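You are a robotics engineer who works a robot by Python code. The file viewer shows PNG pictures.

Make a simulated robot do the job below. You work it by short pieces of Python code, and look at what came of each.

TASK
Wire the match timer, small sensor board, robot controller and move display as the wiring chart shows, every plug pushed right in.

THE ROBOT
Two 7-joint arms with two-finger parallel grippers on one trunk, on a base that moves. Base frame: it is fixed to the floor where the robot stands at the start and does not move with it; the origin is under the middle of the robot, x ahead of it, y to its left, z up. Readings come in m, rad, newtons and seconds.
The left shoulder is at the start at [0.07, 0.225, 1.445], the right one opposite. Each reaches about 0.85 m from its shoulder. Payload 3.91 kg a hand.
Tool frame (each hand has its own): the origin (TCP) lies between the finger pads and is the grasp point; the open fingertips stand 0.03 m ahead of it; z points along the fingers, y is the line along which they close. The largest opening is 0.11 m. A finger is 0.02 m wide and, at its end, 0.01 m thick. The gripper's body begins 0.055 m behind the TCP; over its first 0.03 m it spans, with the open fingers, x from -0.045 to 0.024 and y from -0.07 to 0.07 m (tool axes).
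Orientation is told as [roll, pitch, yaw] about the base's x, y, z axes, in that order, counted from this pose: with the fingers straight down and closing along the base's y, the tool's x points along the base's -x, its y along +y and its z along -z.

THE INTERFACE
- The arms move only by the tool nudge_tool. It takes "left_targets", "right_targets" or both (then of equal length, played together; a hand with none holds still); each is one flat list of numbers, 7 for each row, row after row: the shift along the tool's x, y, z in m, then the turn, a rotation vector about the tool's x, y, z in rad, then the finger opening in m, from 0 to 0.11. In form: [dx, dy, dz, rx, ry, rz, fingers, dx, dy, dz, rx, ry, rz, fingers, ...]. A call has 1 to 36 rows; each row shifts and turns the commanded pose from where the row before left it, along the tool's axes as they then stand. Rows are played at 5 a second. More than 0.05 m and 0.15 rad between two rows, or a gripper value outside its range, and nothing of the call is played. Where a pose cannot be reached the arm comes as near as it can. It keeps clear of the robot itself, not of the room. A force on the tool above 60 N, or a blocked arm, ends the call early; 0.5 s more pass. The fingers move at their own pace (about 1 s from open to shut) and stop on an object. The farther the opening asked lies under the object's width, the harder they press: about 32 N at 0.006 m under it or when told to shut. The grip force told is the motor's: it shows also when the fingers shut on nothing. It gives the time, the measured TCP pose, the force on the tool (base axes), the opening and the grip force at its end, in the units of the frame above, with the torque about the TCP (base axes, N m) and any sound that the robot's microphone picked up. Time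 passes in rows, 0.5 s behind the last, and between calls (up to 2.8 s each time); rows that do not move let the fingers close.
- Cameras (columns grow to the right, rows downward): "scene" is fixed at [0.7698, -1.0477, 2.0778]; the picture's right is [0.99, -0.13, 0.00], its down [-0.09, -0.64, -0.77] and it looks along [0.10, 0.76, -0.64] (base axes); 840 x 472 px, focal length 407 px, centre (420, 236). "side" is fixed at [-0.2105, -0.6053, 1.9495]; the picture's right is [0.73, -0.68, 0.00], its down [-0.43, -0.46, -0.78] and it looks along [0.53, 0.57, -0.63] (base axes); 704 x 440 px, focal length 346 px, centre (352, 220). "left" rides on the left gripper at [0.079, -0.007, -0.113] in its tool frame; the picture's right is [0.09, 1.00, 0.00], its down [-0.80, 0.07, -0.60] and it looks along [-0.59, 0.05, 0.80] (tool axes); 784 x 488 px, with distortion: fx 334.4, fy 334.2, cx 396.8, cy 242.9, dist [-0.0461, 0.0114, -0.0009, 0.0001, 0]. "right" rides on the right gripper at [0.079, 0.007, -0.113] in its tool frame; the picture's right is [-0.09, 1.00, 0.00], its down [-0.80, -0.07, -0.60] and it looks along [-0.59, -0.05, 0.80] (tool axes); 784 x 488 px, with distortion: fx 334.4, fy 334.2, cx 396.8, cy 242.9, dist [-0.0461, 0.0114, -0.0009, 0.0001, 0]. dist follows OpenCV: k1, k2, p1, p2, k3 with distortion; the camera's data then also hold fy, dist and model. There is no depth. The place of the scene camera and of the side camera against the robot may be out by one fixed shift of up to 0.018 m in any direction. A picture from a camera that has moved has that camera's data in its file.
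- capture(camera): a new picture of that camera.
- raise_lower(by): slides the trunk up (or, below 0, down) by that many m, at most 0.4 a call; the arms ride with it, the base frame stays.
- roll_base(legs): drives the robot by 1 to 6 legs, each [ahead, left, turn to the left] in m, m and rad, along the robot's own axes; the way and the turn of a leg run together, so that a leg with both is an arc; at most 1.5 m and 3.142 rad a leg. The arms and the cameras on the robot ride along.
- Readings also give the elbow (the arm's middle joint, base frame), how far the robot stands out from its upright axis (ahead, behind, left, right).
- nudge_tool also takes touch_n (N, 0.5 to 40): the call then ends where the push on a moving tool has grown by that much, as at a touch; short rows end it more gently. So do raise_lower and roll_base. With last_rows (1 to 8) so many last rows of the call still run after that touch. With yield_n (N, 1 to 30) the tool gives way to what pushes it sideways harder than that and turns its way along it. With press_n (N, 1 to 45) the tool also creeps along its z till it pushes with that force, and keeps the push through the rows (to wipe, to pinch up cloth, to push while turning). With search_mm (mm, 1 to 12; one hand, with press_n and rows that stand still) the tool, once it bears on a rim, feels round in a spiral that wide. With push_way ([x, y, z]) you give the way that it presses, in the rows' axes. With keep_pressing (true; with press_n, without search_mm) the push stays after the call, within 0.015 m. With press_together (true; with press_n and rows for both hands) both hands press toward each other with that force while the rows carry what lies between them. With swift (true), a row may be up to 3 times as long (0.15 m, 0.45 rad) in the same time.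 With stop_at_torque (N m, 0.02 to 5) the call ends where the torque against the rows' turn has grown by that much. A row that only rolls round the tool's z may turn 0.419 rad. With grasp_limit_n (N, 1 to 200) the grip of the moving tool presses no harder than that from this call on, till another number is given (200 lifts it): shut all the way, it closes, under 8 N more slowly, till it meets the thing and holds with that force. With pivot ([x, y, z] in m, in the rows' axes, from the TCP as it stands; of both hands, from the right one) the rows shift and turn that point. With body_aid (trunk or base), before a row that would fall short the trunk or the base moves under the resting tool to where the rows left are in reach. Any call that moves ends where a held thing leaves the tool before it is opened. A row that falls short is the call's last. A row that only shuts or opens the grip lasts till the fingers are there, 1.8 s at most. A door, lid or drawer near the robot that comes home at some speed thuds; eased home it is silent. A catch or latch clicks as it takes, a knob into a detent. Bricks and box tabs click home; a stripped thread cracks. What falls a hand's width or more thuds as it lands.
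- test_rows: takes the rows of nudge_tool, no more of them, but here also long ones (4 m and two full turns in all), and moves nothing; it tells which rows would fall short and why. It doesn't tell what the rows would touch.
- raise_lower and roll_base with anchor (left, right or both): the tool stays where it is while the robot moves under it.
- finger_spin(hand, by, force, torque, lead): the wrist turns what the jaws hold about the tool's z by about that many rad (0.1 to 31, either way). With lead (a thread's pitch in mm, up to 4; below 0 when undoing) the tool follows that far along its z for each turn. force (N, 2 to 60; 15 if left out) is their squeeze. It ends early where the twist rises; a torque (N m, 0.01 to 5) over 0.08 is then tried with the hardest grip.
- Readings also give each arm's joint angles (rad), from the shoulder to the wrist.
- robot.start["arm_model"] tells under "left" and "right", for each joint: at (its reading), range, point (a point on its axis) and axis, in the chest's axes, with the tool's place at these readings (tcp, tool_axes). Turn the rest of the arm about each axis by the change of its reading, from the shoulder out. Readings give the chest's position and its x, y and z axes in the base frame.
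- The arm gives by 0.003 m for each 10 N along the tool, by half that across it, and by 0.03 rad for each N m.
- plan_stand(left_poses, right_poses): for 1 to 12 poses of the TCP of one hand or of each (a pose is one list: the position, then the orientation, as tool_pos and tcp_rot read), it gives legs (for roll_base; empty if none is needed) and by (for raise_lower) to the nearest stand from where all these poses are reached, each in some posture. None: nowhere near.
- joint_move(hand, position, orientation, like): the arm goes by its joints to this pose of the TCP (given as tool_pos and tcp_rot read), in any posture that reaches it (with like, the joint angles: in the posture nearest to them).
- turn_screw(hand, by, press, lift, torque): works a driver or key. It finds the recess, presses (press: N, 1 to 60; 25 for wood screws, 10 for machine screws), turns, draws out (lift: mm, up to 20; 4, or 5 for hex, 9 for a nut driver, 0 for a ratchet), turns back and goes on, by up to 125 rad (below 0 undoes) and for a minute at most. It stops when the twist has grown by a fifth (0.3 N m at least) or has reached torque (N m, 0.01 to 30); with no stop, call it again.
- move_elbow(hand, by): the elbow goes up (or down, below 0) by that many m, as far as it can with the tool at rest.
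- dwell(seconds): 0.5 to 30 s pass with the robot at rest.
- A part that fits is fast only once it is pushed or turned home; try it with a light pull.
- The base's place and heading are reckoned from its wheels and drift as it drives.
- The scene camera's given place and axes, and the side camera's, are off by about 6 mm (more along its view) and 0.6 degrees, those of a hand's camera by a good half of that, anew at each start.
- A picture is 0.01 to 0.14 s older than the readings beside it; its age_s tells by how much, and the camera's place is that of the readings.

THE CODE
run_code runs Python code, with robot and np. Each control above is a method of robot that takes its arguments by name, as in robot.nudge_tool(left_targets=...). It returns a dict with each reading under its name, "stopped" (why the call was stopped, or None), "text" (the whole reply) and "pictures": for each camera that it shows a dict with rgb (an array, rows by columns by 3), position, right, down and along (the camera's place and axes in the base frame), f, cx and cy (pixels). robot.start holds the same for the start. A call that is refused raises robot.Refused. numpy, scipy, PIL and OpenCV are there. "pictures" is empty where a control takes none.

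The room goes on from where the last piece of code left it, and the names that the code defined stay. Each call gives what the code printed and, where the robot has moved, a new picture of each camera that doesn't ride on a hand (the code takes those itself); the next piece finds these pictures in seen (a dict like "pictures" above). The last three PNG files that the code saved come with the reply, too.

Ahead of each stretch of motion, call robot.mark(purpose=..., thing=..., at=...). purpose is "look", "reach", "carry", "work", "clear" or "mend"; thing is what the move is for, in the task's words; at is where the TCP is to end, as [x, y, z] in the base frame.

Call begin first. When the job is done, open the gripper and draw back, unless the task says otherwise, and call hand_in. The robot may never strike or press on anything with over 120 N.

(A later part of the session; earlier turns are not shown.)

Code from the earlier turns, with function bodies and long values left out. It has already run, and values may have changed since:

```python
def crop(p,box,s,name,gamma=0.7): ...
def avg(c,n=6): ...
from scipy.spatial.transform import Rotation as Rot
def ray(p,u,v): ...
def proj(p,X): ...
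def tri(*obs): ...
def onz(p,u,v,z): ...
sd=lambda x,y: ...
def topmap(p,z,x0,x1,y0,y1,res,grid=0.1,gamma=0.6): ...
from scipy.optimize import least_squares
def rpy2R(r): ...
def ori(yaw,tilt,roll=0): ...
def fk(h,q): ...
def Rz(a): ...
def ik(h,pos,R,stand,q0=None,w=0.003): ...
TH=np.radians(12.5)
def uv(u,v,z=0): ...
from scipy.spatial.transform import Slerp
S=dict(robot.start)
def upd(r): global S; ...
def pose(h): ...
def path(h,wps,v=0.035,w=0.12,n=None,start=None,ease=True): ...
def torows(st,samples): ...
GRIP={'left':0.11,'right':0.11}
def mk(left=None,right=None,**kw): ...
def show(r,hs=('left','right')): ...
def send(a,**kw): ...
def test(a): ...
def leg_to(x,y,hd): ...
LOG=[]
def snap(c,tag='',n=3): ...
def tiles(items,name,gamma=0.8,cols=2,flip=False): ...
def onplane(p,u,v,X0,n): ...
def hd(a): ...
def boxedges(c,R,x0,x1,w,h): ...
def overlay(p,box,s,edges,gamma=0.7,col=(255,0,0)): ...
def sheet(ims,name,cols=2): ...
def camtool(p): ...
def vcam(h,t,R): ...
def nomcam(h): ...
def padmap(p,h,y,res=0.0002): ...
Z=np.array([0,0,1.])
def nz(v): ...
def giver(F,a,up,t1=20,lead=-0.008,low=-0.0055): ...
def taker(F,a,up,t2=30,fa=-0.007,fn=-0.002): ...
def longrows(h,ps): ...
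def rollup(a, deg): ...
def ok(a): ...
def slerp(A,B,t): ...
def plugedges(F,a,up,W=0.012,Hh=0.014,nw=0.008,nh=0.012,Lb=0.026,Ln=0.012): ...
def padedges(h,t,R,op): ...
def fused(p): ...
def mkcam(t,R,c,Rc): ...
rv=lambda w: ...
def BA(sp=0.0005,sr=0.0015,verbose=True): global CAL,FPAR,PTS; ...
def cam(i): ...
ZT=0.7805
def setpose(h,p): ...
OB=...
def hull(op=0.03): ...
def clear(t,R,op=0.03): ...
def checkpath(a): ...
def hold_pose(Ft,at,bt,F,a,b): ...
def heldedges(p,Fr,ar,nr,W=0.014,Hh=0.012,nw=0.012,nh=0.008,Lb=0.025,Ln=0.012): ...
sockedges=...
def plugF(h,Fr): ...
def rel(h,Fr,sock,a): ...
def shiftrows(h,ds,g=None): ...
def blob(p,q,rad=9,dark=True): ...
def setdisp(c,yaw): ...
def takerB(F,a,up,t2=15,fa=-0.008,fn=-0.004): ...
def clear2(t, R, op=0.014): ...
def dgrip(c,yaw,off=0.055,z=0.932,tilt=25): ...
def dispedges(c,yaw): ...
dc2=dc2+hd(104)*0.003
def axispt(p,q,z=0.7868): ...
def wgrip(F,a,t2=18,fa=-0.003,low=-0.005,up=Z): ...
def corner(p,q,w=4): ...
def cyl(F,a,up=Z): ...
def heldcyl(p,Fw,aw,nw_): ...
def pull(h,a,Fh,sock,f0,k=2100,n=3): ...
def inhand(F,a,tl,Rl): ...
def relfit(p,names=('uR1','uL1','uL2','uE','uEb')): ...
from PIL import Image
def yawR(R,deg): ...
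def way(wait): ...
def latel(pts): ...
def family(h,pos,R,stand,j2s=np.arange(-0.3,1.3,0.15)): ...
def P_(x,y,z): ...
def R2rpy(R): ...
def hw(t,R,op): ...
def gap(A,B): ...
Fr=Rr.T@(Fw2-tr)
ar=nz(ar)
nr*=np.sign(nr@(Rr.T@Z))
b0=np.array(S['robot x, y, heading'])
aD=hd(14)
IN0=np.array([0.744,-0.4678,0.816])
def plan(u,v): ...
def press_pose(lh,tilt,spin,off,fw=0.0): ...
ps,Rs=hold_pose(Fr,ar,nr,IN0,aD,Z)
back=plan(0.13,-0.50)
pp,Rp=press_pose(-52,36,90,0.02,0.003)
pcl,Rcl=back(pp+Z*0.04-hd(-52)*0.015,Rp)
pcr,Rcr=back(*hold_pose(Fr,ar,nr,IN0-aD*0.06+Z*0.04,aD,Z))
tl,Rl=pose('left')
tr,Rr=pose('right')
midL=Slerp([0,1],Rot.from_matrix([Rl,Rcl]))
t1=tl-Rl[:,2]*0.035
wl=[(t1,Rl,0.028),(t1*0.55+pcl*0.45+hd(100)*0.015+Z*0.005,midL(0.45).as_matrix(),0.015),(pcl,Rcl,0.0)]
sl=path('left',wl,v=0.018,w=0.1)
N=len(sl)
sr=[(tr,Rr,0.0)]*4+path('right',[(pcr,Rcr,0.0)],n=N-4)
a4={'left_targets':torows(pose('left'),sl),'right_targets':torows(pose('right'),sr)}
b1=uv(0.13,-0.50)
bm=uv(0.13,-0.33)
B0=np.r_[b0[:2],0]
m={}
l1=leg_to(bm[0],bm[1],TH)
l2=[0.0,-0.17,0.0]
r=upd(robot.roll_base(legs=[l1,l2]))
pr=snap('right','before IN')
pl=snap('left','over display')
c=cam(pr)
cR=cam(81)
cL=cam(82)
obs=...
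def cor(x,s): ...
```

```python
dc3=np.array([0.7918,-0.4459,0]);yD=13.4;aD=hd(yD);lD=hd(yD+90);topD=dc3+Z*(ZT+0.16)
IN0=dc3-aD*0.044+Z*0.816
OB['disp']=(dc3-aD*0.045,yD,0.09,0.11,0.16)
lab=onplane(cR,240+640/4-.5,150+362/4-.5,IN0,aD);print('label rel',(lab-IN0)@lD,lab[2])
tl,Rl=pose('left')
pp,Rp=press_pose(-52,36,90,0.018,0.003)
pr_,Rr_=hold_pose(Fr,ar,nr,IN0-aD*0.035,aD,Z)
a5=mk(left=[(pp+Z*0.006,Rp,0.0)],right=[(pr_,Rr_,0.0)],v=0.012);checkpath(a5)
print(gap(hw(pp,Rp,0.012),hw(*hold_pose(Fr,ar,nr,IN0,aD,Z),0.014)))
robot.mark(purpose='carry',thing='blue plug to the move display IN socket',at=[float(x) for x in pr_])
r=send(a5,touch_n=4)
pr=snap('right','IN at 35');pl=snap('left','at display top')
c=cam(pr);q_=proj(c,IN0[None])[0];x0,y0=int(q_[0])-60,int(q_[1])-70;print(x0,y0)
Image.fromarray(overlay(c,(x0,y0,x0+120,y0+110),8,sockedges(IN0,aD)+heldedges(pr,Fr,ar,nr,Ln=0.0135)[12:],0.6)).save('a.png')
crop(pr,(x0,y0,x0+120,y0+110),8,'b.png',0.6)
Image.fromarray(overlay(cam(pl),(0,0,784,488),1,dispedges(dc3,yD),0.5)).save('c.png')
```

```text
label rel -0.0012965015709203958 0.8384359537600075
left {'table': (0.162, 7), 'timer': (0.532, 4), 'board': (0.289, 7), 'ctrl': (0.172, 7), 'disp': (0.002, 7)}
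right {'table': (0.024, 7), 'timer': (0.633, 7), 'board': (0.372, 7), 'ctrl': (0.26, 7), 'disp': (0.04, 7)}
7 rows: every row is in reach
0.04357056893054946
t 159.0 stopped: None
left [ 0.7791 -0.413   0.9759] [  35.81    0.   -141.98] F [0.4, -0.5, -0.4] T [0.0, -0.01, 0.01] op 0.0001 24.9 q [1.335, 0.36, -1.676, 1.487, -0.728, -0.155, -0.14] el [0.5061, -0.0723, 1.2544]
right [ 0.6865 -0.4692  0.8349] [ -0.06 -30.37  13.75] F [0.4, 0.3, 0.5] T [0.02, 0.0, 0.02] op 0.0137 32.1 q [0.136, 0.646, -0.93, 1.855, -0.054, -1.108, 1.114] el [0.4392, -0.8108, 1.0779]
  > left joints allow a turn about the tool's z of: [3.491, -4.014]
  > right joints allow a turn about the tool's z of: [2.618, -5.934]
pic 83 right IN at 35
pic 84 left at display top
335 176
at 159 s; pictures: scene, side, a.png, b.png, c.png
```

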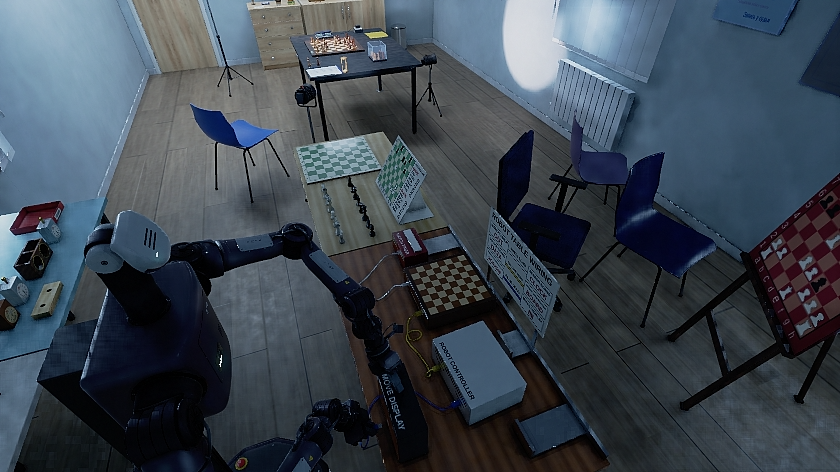

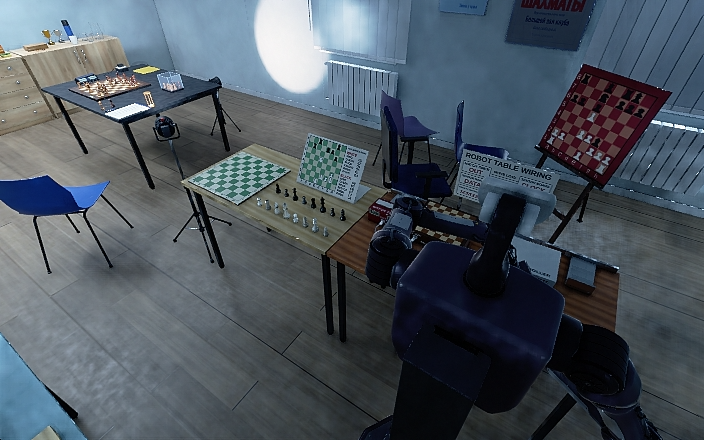

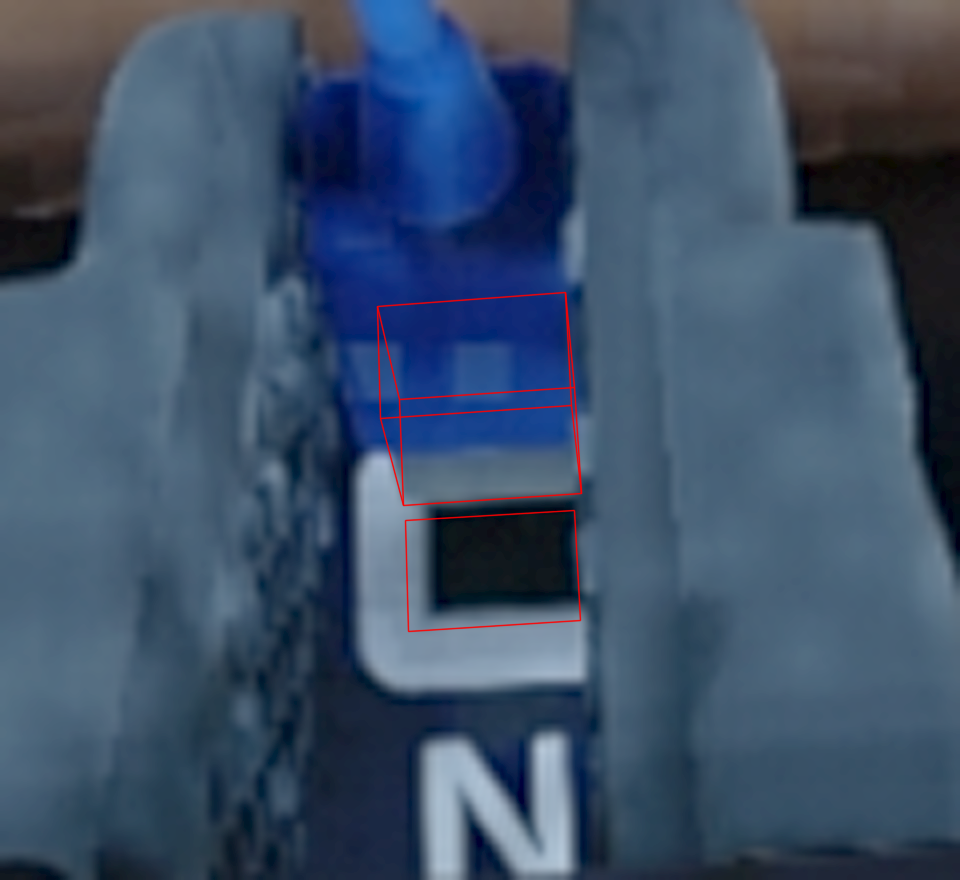

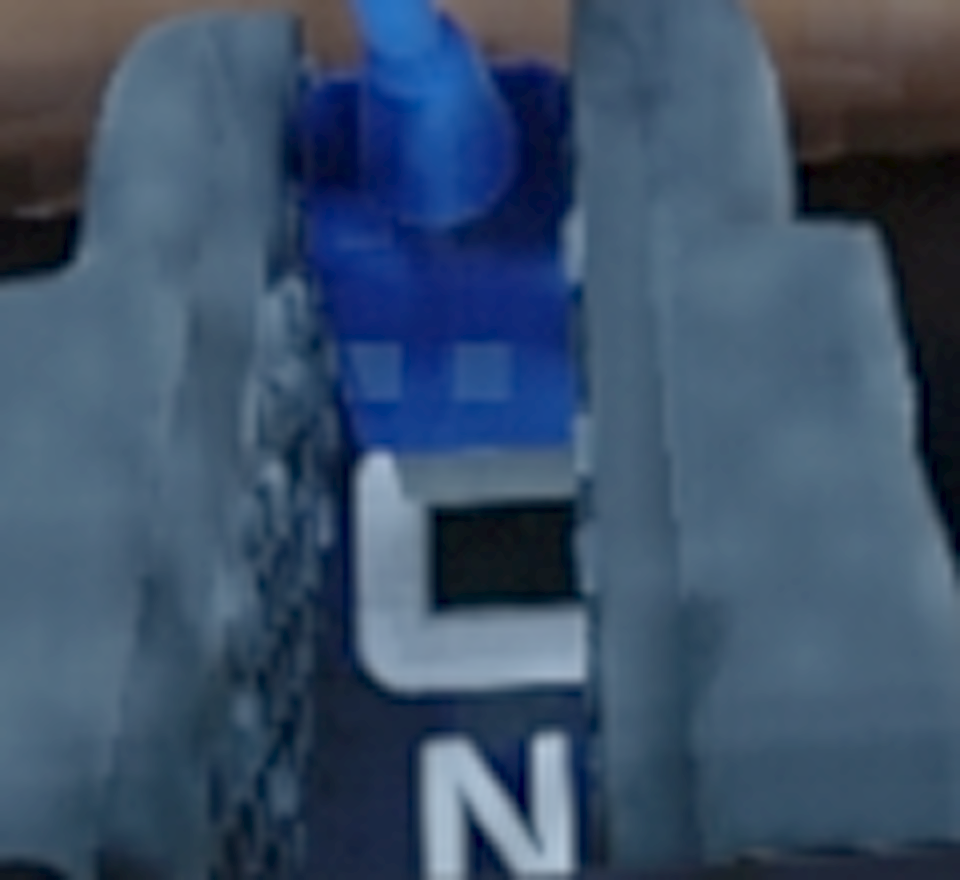

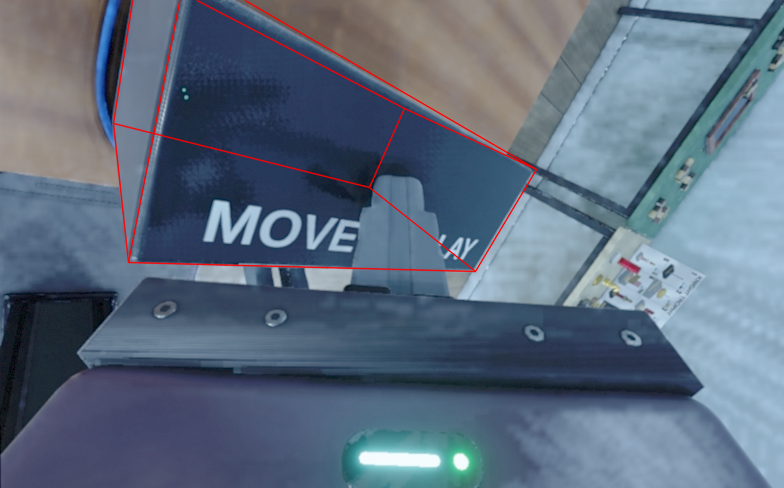

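```python
tl,Rl=pose('left')
way_=Rl.T@nz(-Z-0.15*hd(-52))
robot.mark(purpose='work',thing='move display, held down while its plug goes in',at=[float(x) for x in pp])
r=send({'left_targets':[0,0,0,0,0,0,0.0]*10},press_n=30,push_way=[float(x) for x in way_],keep_pressing=True)
print(r['text'][:900])
pr=snap('right','IN at 35, display held');pl=snap('left','holding display')
c=cam(pr)
Image.fromarray(overlay(c,(x0,y0,x0+120,y0+110),8,sockedges(IN0+lD*0.0018-Z*0.0016,aD)+heldedges(pr,Fr,ar,nr,Ln=0.0135)[12:],0.6)).save('a.png')
Image.fromarray(overlay(cam(pl),(0,0,784,488),1,dispedges(dc3,yD),0.5)).save('c.png')
```

```text
t 161.1 stopped: None
left [ 0.7782 -0.4113  0.9715] [  37.47    0.11 -142.04] F [-4.4, 2.0, 29.7] T [-0.21, -0.05, 0.03] op 0.0001 25.1 q [1.311, 0.372, -1.679, 1.478, -0.682, -0.15, -0.173] el [0.5022, -0.0682, 1.2462]
  > left joints allow a turn about the tool's z of: [3.491, -4.189]
t: 161.1
left_tool_pos: [0.7782, -0.4113, 0.9715]
left_tcp_rot: [0.654, 0.002, -2.479]
left_wrist_force: [-4.4, 2.0, 29.7]
left_mean force: [-2.34, 1.29, 22.83]
left_still pressing with: 30
left_torque: [-0.21, -0.05, 0.03]
left_opening: 0.0001
left_grip_force: 25.1
left_joint angles: [1.311, 0.372, -1.679, 1.478, -0.682, -0.15, -0.173]
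left_elbow: [0.5022, -0.0682, 1.2462]
right_tool_pos: [0.6852, -0.4697, 0.8356]
right_tcp_rot: [-0.002, -0.531, 0.242]
right_wrist_force: [-0.3, 0.3, -0.3]
right_mean force: [-0.12, 0.16, -0.1]
right_torque: [-0.01, 0.01, 0.01]
right_opening: 0.0137
right_grip_force: 32.2
right_joint angles: [0.138, 0.639, -0.927, 1.845, -0.061, -1.105, 1.114]
right_elbow: [0.4397, -0.8094, 1.0745]
left joints allow a turn about the tool's z of: [3.491, -4.189]
trunk travel left (down, up): [-0.817, 0.123]
robot x, y, heading: [0.2345, -0.4567, 0.228]
stands out: [0.599, 
pic 85 right IN at 35, display held
pic 86 left holding display
at 161 s; pictures: scene, side, a.png, c.png
```

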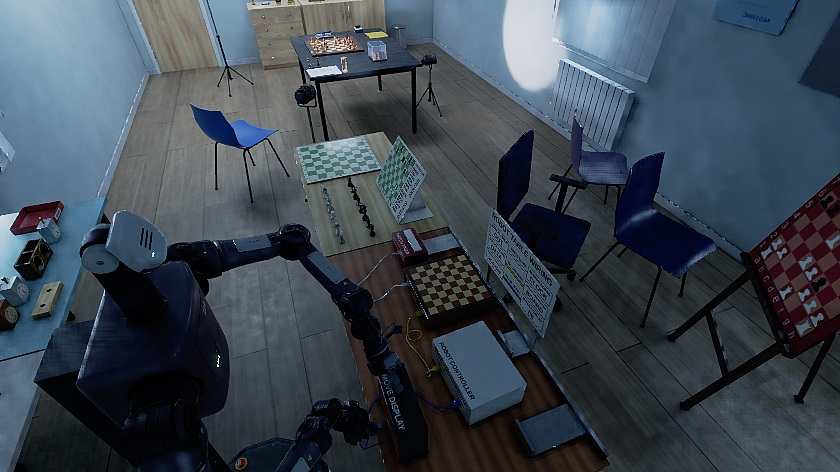

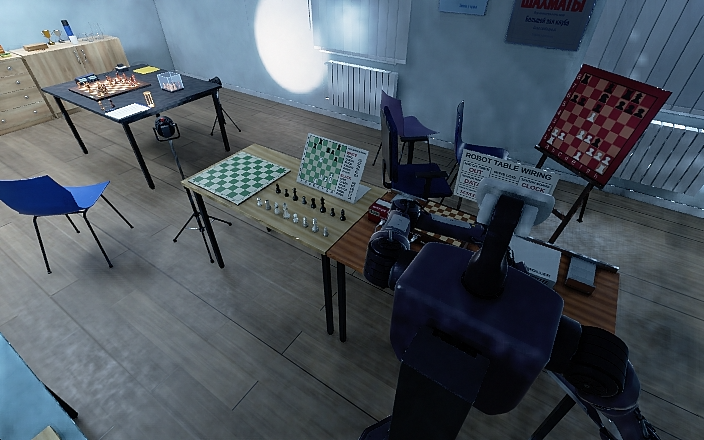

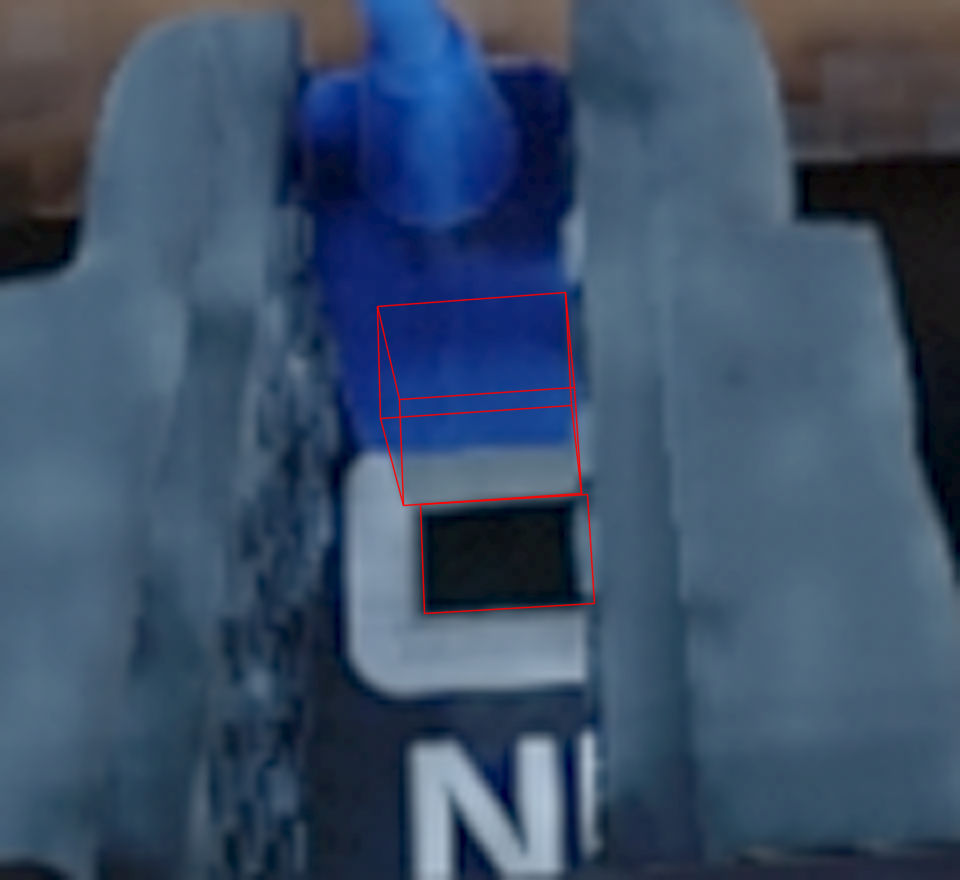

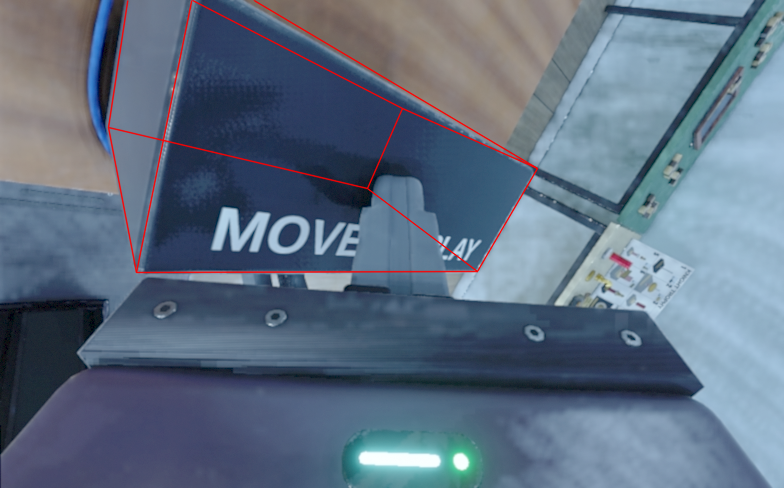

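```python
INs=IN0+lD*0.0019-Z*0.0016
tf,Rf=fused(pr);setpose('right',pr) if False else None
Ff=tf+Rf@Fr
d=INs-aD*0.021-Ff;print(d)
robot.mark(purpose='work',thing='blue plug into the move display IN socket',at=[float(x) for x in hold_pose(Fr,ar,nr,INs,aD,Z)[0]])
r=send(shiftrows('right',[d*0.3,d*0.4,d*0.3]),touch_n=4)
print(r.get('left_still pressing with'),r['left_wrist_force'])
pr=snap('right','IN at 21');c=cam(pr);tf,Rf=fused(pr);Ff=tf+Rf@Fr;print(np.round([(Ff-INs)@aD,(Ff-INs)@lD,(Ff-INs)[2]],4),np.degrees(np.arctan2(*(Rf@ar)[[1,0]])),(Rf@ar)[2])
Image.fromarray(overlay(c,(x0,y0,x0+120,y0+110),8,sockedges(INs,aD)+heldedges(pr,Fr,ar,nr,Ln=0.0135)[12:],0.6)).save('a.png')
crop(pr,(x0,y0,x0+120,y0+110),8,'b.png',0.6)
```

```text
[ 0.0149  0.0035 -0.0016]
t 162.8 stopped: None
right [ 0.6999 -0.4665  0.834 ] [  0.   -30.42  13.69] F [-0.3, -0.9, -0.1] T [0.01, 0.0, 0.02] op 0.0136 32.3 q [0.15, 0.604, -0.885, 1.799, -0.105, -1.093, 1.107] el [0.4416, -0.8, 1.0693]
  > right joints allow a turn about the tool's z of: [2.443, -5.934]
30 [-3.5, 1.0, 30.6]
pic 87 right IN at 21
[-0.0202 -0.0005  0.0002] 13.656376354927493 0.002840206614406987
at 163 s; pictures: scene, side, a.png, b.png
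```

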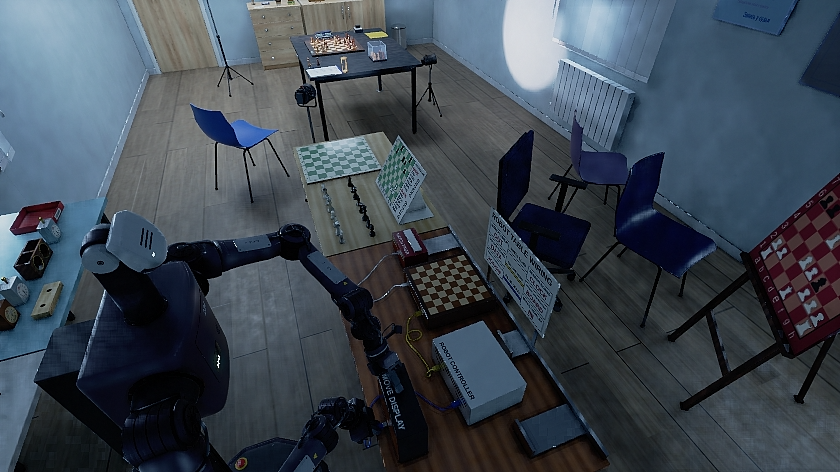

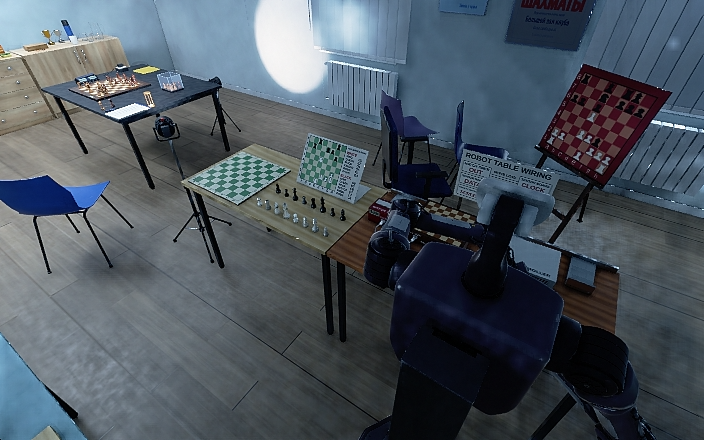

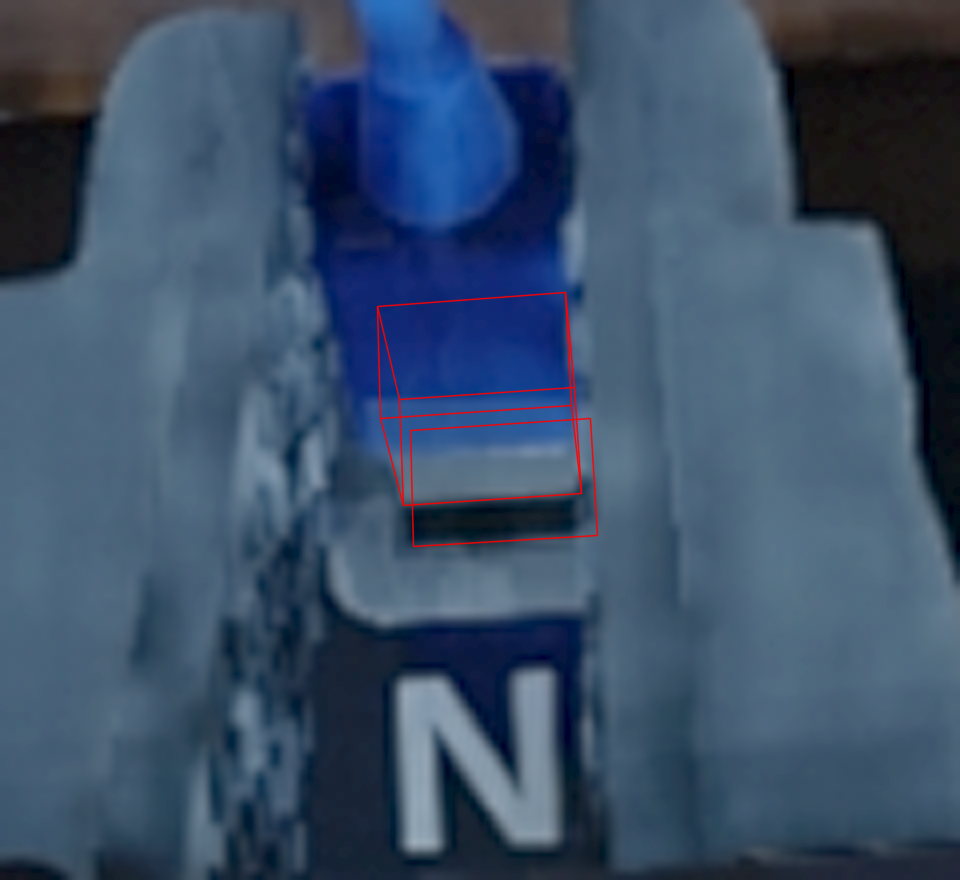

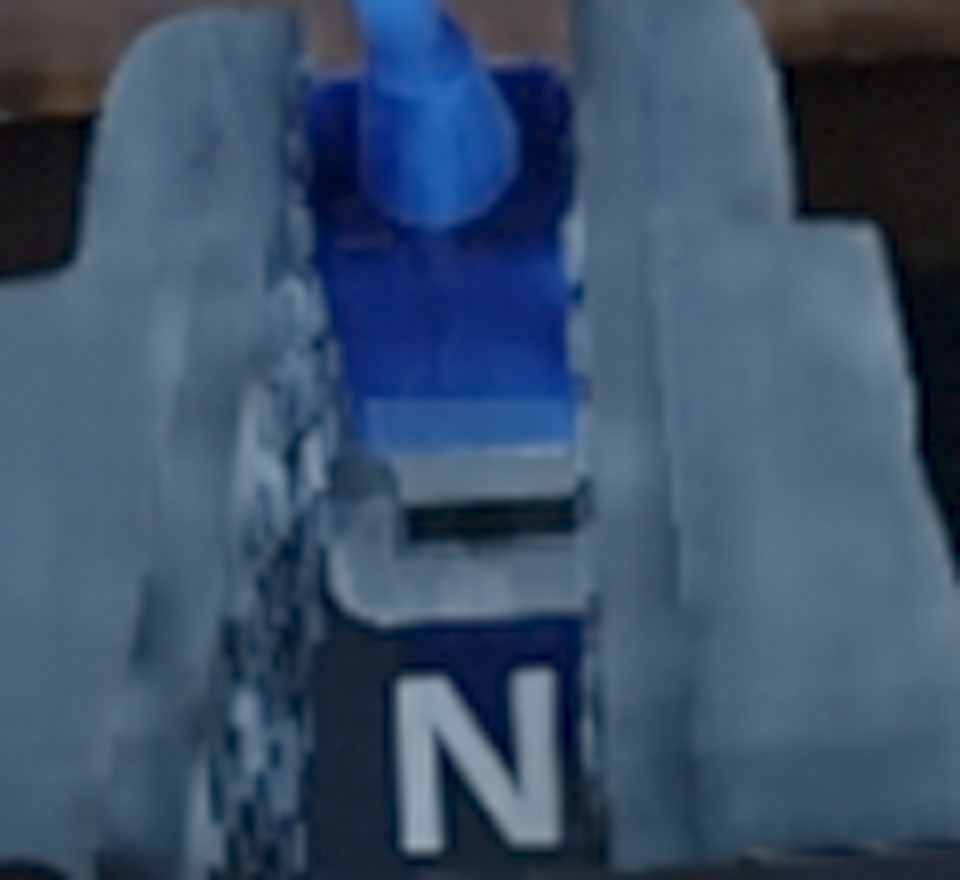

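```python
INs=INs-lD*0.0004-Z*0.0003
r=send(shiftrows('right',[aD*0.0015-Z*0.0002]*2+[aD*0.0015]*10),touch_n=5)
print(rel('right',Fr,INs,aD),np.array(r['right_wrist_force'])@aD,r['left_wrist_force'],r.get('heard') if 'heard' in r['text'] else None)
pr=snap('right','IN entered');c=cam(pr)
Image.fromarray(overlay(c,(x0,y0,x0+120,y0+110),8,sockedges(INs,aD),0.6)).save('a.png')
```

```text
t 164.9 stopped: stopped in row 8 (right hand): the force on the tool changed by as much as was asked; the commanded pose now lies on the row's line, as far along as the tool got
right [ 0.71   -0.4645  0.8329] [  0.06 -30.65  13.87] F [2.9, 0.6, 0.1] T [0.03, -0.06, 0.05] op 0.0136 31.7 q [0.161, 0.586, -0.867, 1.777, -0.12, -1.086, 1.1] el [0.4444, -0.7958, 1.0667]
  > right joints allow a turn about the tool's z of: [2.443, -5.934]
  > stopped in row 8 (right hand): the force on the tool changed by as much as was asked; the commanded pose now lies on the row's line, as far along as the tool got
[-10.4  -0.4  -0.4] 2.9600987889037444 [-4.1, 1.7, 31.4] None
pic 88 right IN entered
at 165 s; pictures: scene, side, a.png
```

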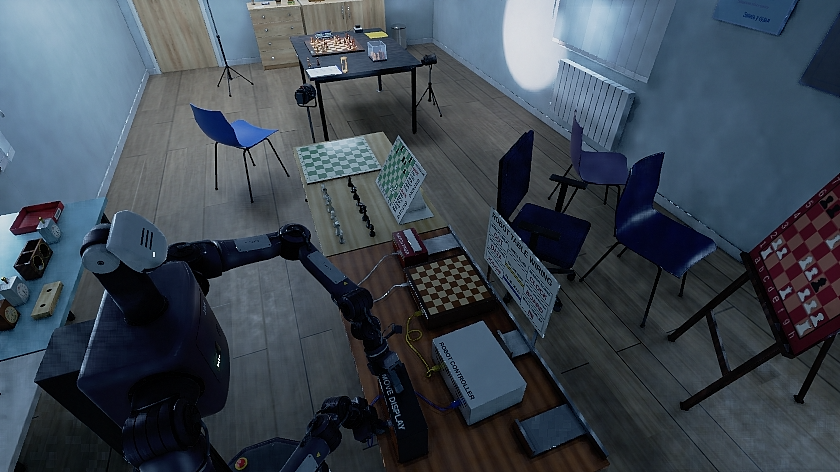

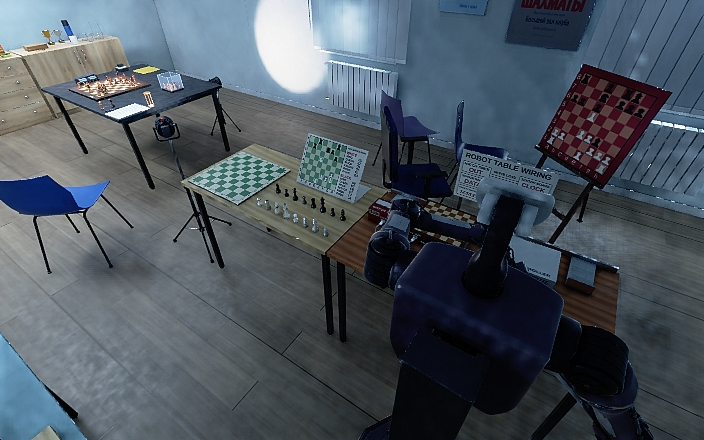

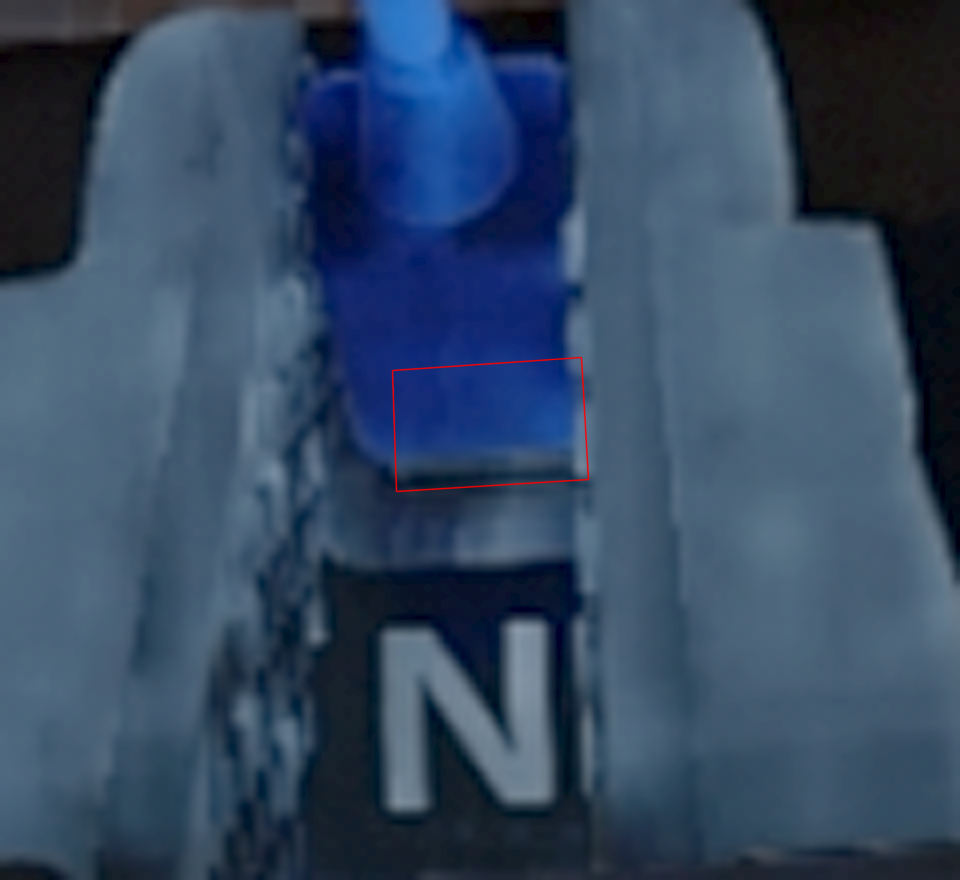

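```python
r=send(shiftrows('right',[aD*0.0016]*11+[aD*0]*2),touch_n=24)
print(rel('right',Fr,INs,aD),np.array(r['right_wrist_force'])@aD,r['left_wrist_force'],[l for l in r['text'].split('\n') if 'heard' in l or 'pressing' in l])
pr=snap('right','IN pressed');c=cam(pr);pl=snap('left','display after press')
Image.fromarray(overlay(c,(x0,y0,x0+120,y0+110),8,sockedges(INs,aD),0.6)).save('a.png')
Image.fromarray(overlay(cam(pl),(0,0,784,488),1,dispedges(dc3,yD),0.5)).save('c.png')
```

```text
t 167.8 stopped: None
right [ 0.7177 -0.4619  0.8344] [ -0.4  -29.85  13.75] F [-17.4, -4.7, 5.5] T [-0.06, 0.15, -0.09] op 0.0136 32.3 q [0.168, 0.548, -0.827, 1.742, -0.171, -1.1, 1.096] el [0.4455, -0.786, 1.0632]
  > right joints allow a turn about the tool's z of: [2.443, -5.934]
  > heard: snap
[-2.5  0.1  0.7] -18.01551542726604 [0.8, 1.3, 29.2] ['left_still pressing with: 30', 'heard: snap']
pic 89 right IN pressed
pic 90 left display after press
at 168 s; pictures: scene, side, a.png, c.png
```

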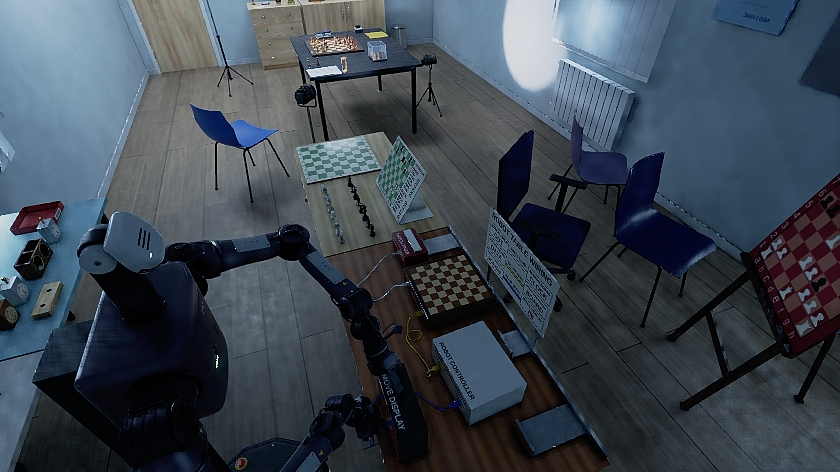

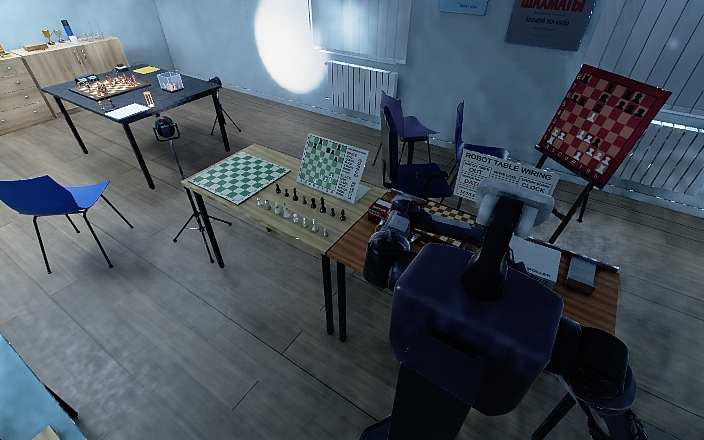

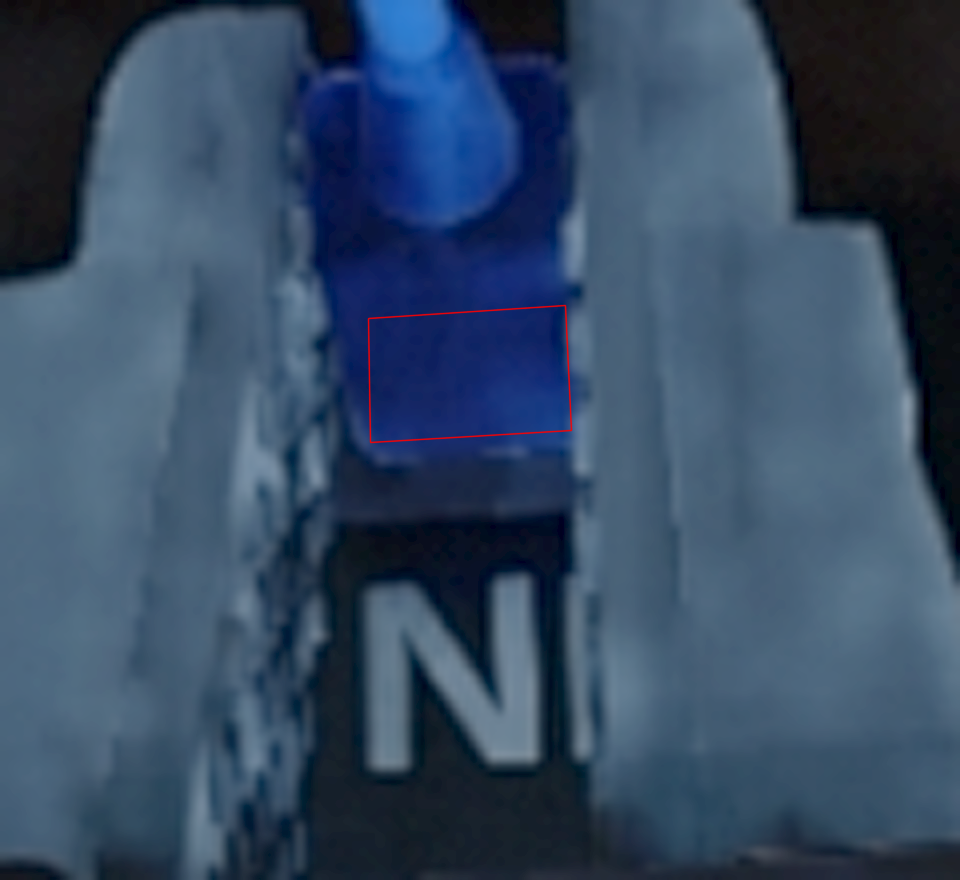

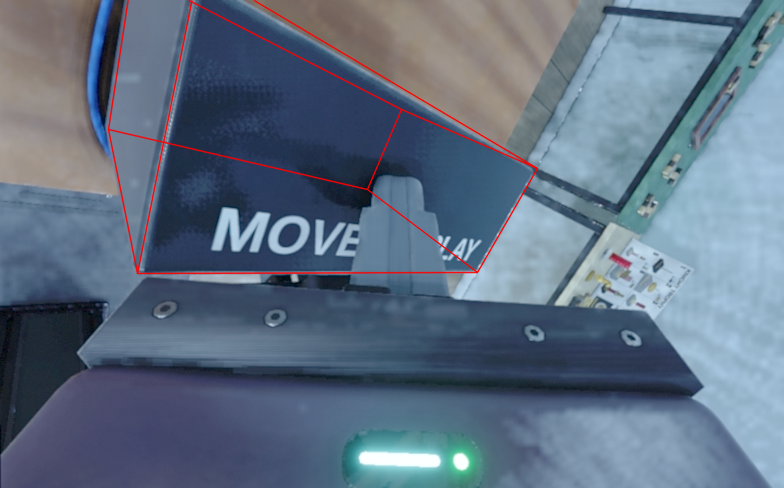

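```python
r=pull('right',aD,Fr,INs,18,k=2170,n=3.5)
print([l for l in r['text'].split('\n') if 'heard' in l or 'pressing' in l or 'mean' in l])
pr=snap('right','IN pulled');crop(pr,(x0,y0,x0+120,y0+110),8,'a.png',0.6)
```

```text
t 169.0 stopped: None
right [ 0.7174 -0.462   0.8339] [ -0.06 -30.54  13.64] F [1.4, 1.5, 3.6] T [0.04, -0.07, 0.02] op 0.0136 32.0 q [0.168, 0.565, -0.85, 1.754, -0.134, -1.086, 1.093] el [0.4416, -0.7903, 1.0655]
  > right joints allow a turn about the tool's z of: [2.443, -5.934]
pull [-2.6  0.2  0.6] 1.709508084734391
['left_mean force: [-4.52, 0.64, 31.43]', 'left_still pressing with: 30', 'right_mean force: [0.36, 1.43, 3.35]']
pic 91 right IN pulled
at 169 s; pictures: scene, side, a.png
```

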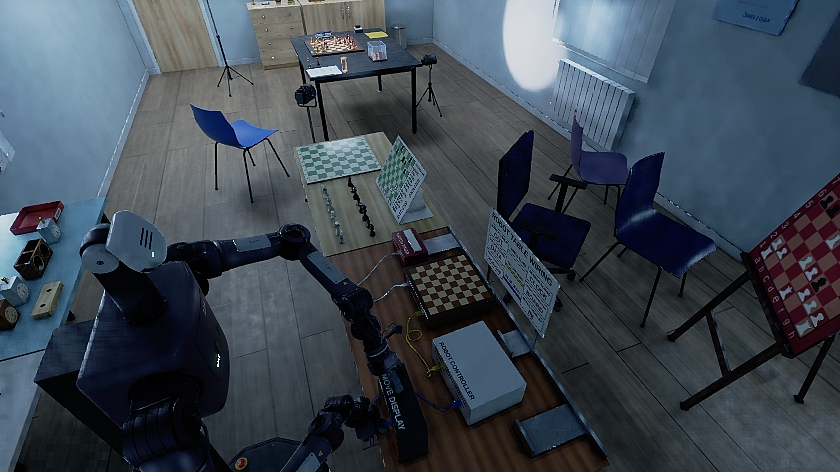

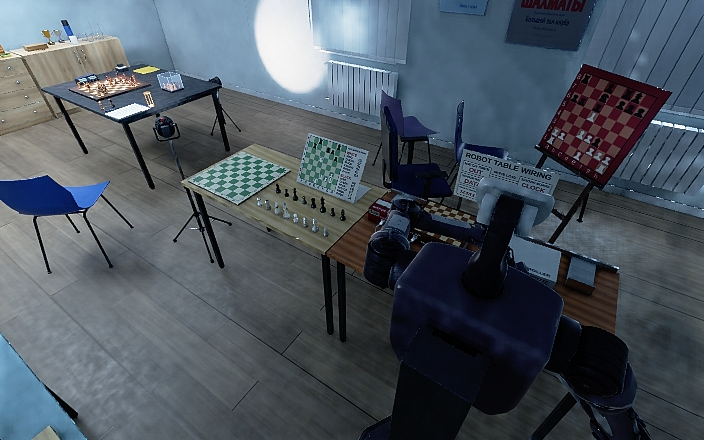

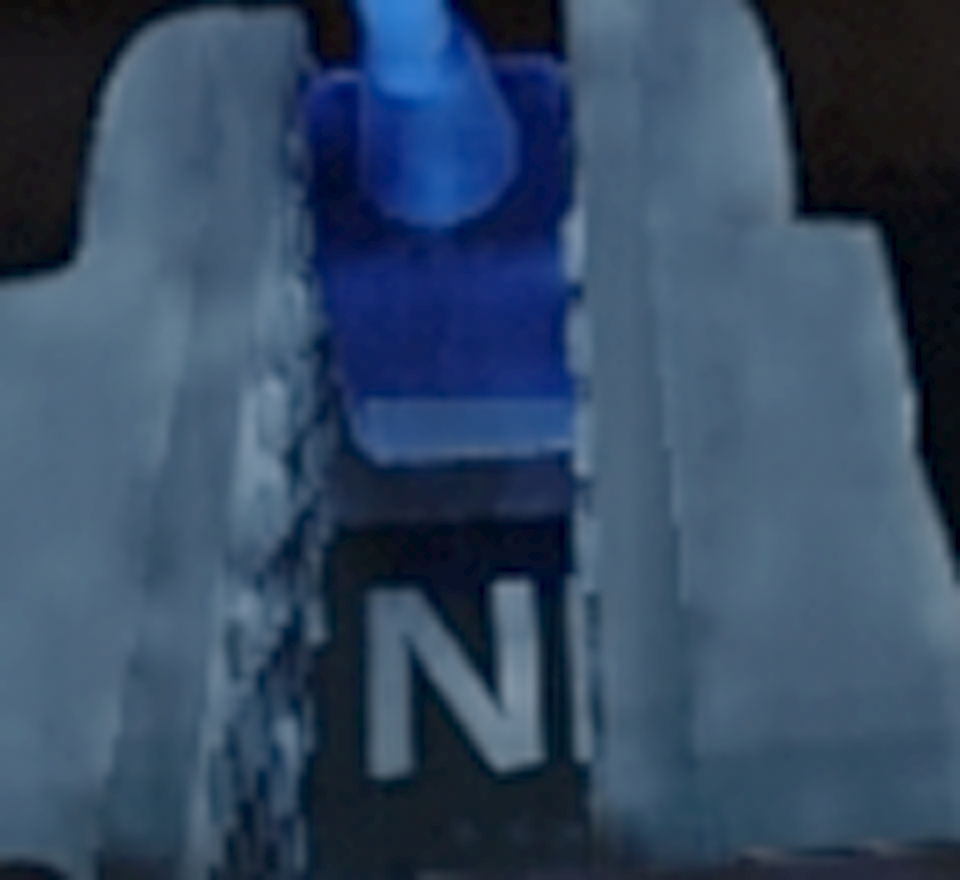

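```python
r=send(shiftrows('right',[-aD*0.001-Z*0.0003]+[aD*0]*3))
print(rel('right',Fr,INs,aD),np.array(r['right_mean force'])@aD,[l for l in r['text'].split('\n') if 'heard' in l or 'pressing' in l or 'mean' in l])
tl,Rl=pose('left');tr,Rr=pose('right')
GRIP['right']=0.03
endR=tr-Rr[:,2]*0.07-aD*0.06-lD*0.05
endL=tl+Z*0.07-aD*0.06+lD*0.09
a6=mk(right=[(tr-Rr[:,2]*0.035,Rr,0.03),(endR,Rr,0.06)],left=[(tl+Z*0.03+lD*0.005,Rl,0.005),(endL,Rl,0.06)],v=0.02)
checkpath(a6)
```

```text
t 169.9 stopped: None
right [ 0.7173 -0.4611  0.834 ] [  0.23 -30.88  13.58] F [3.4, 2.9, 2.3] T [0.12, -0.11, 0.07] op 0.0136 32.2 q [0.166, 0.569, -0.853, 1.756, -0.129, -1.082, 1.091] el [0.4449, -0.7882, 1.0706]
  > right joints allow a turn about the tool's z of: [2.443, -5.934]
[-2.4  1.2  0.9] 3.874875570123519 ['left_mean force: [-3.83, 0.83, 31.76]', 'left_still pressing with: 30', 'right_mean force: [3.19, 3.33, 2.43]']
left {'table': (0.165, 1), 'timer': (0.506, 10), 'board': (0.288, 1), 'ctrl': (0.174, 1), 'disp': (0.005, 1)}
right {'table': (0.029, 1), 'timer': (0.617, 1), 'board': (0.349, 1), 'ctrl': (0.23, 1), 'disp': (0.01, 1)}
10 rows: every row is in reach
at 170 s; pictures: scene, side
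```

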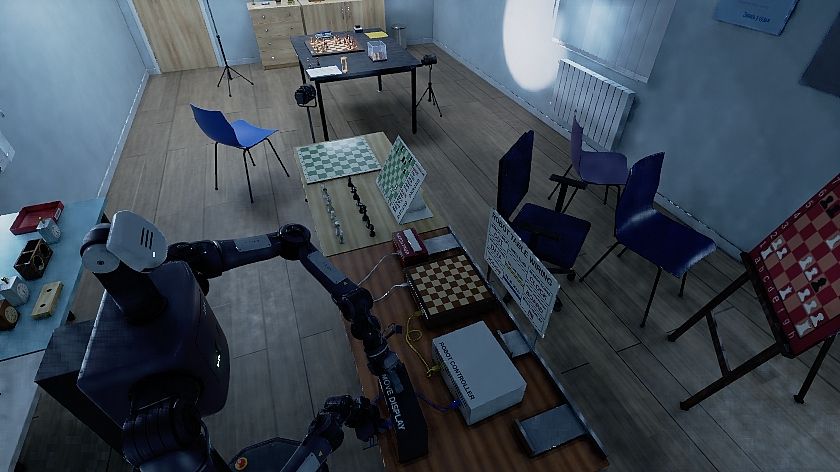

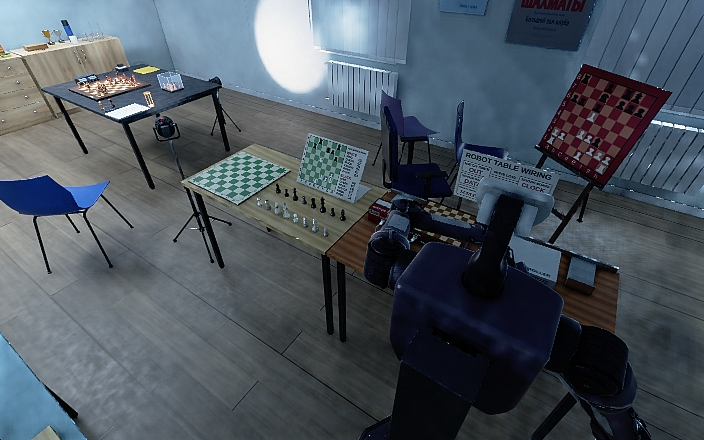

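```python
robot.mark(purpose='clear',thing='blue plug in the move display IN socket',at=[float(x) for x in endR])
r=send({'right_targets':[0,0,0,0,0,0,0.03]})
tl,Rl=pose('left');tr,Rr=pose('right');GRIP['left']=0.0
a6=mk(right=[(tr-Rr[:,2]*0.035,Rr,0.03),(endR,Rr,0.06)],left=[(tl+Z*0.03+lD*0.005,Rl,0.005),(endL,Rl,0.06)],v=0.02)
r=send(a6);print([l for l in r['text'].split('\n') if 'heard' in l or 'pressing' in l])
pr=snap('right','final');pl=snap('left','final');sc=avg('scene',10)
crop(pr,(150,60,784,330),2.4,'a.png',0.5)
crop(sc,(330,215,560,472),5,'b.png',0.55)
crop(pl,(0,0,784,488),1.5,'c.png',0.6)
```

```text
t 171.6 stopped: None
right [ 0.7161 -0.4627  0.8334] [  0.11 -30.88  13.69] F [-0.3, -0.6, -0.2] T [-0.02, 0.01, 0.0] op 0.0298 0.1 q [0.168, 0.569, -0.855, 1.756, -0.129, -1.082, 1.091] el [0.4449, -0.7882, 1.0706]
  > right joints allow a turn about the tool's z of: [2.443, -5.934]
t 175.2 stopped: None
left [ 0.6987 -0.3378  1.025 ] [  35.81    0.11 -141.86] F [-0.4, -0.2, -0.2] T [-0.02, 0.04, 0.03] op 0.06 0.2 q [1.377, 0.742, -1.623, 1.929, -0.81, -0.185, -0.086] el [0.4342, 0.0124, 1.2779]
right [ 0.6356 -0.5319  0.8929] [ -0.17 -29.91  13.58] F [0.2, -0.2, -0.1] T [0.04, 0.0, 0.01] op 0.0596 0.1 q [-0.141, 0.869, -0.712, 2.199, -0.124, -1.159, 1.166] el [0.3938, -0.8775, 1.117]
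  > left joints allow a turn about the tool's z of: [3.316, -3.316]
  > right joints allow a turn about the tool's z of: [2.967, -5.934]
[]
pic 92 right final
pic 93 left final
at 175 s; pictures: scene, side, a.png, b.png, c.png
```

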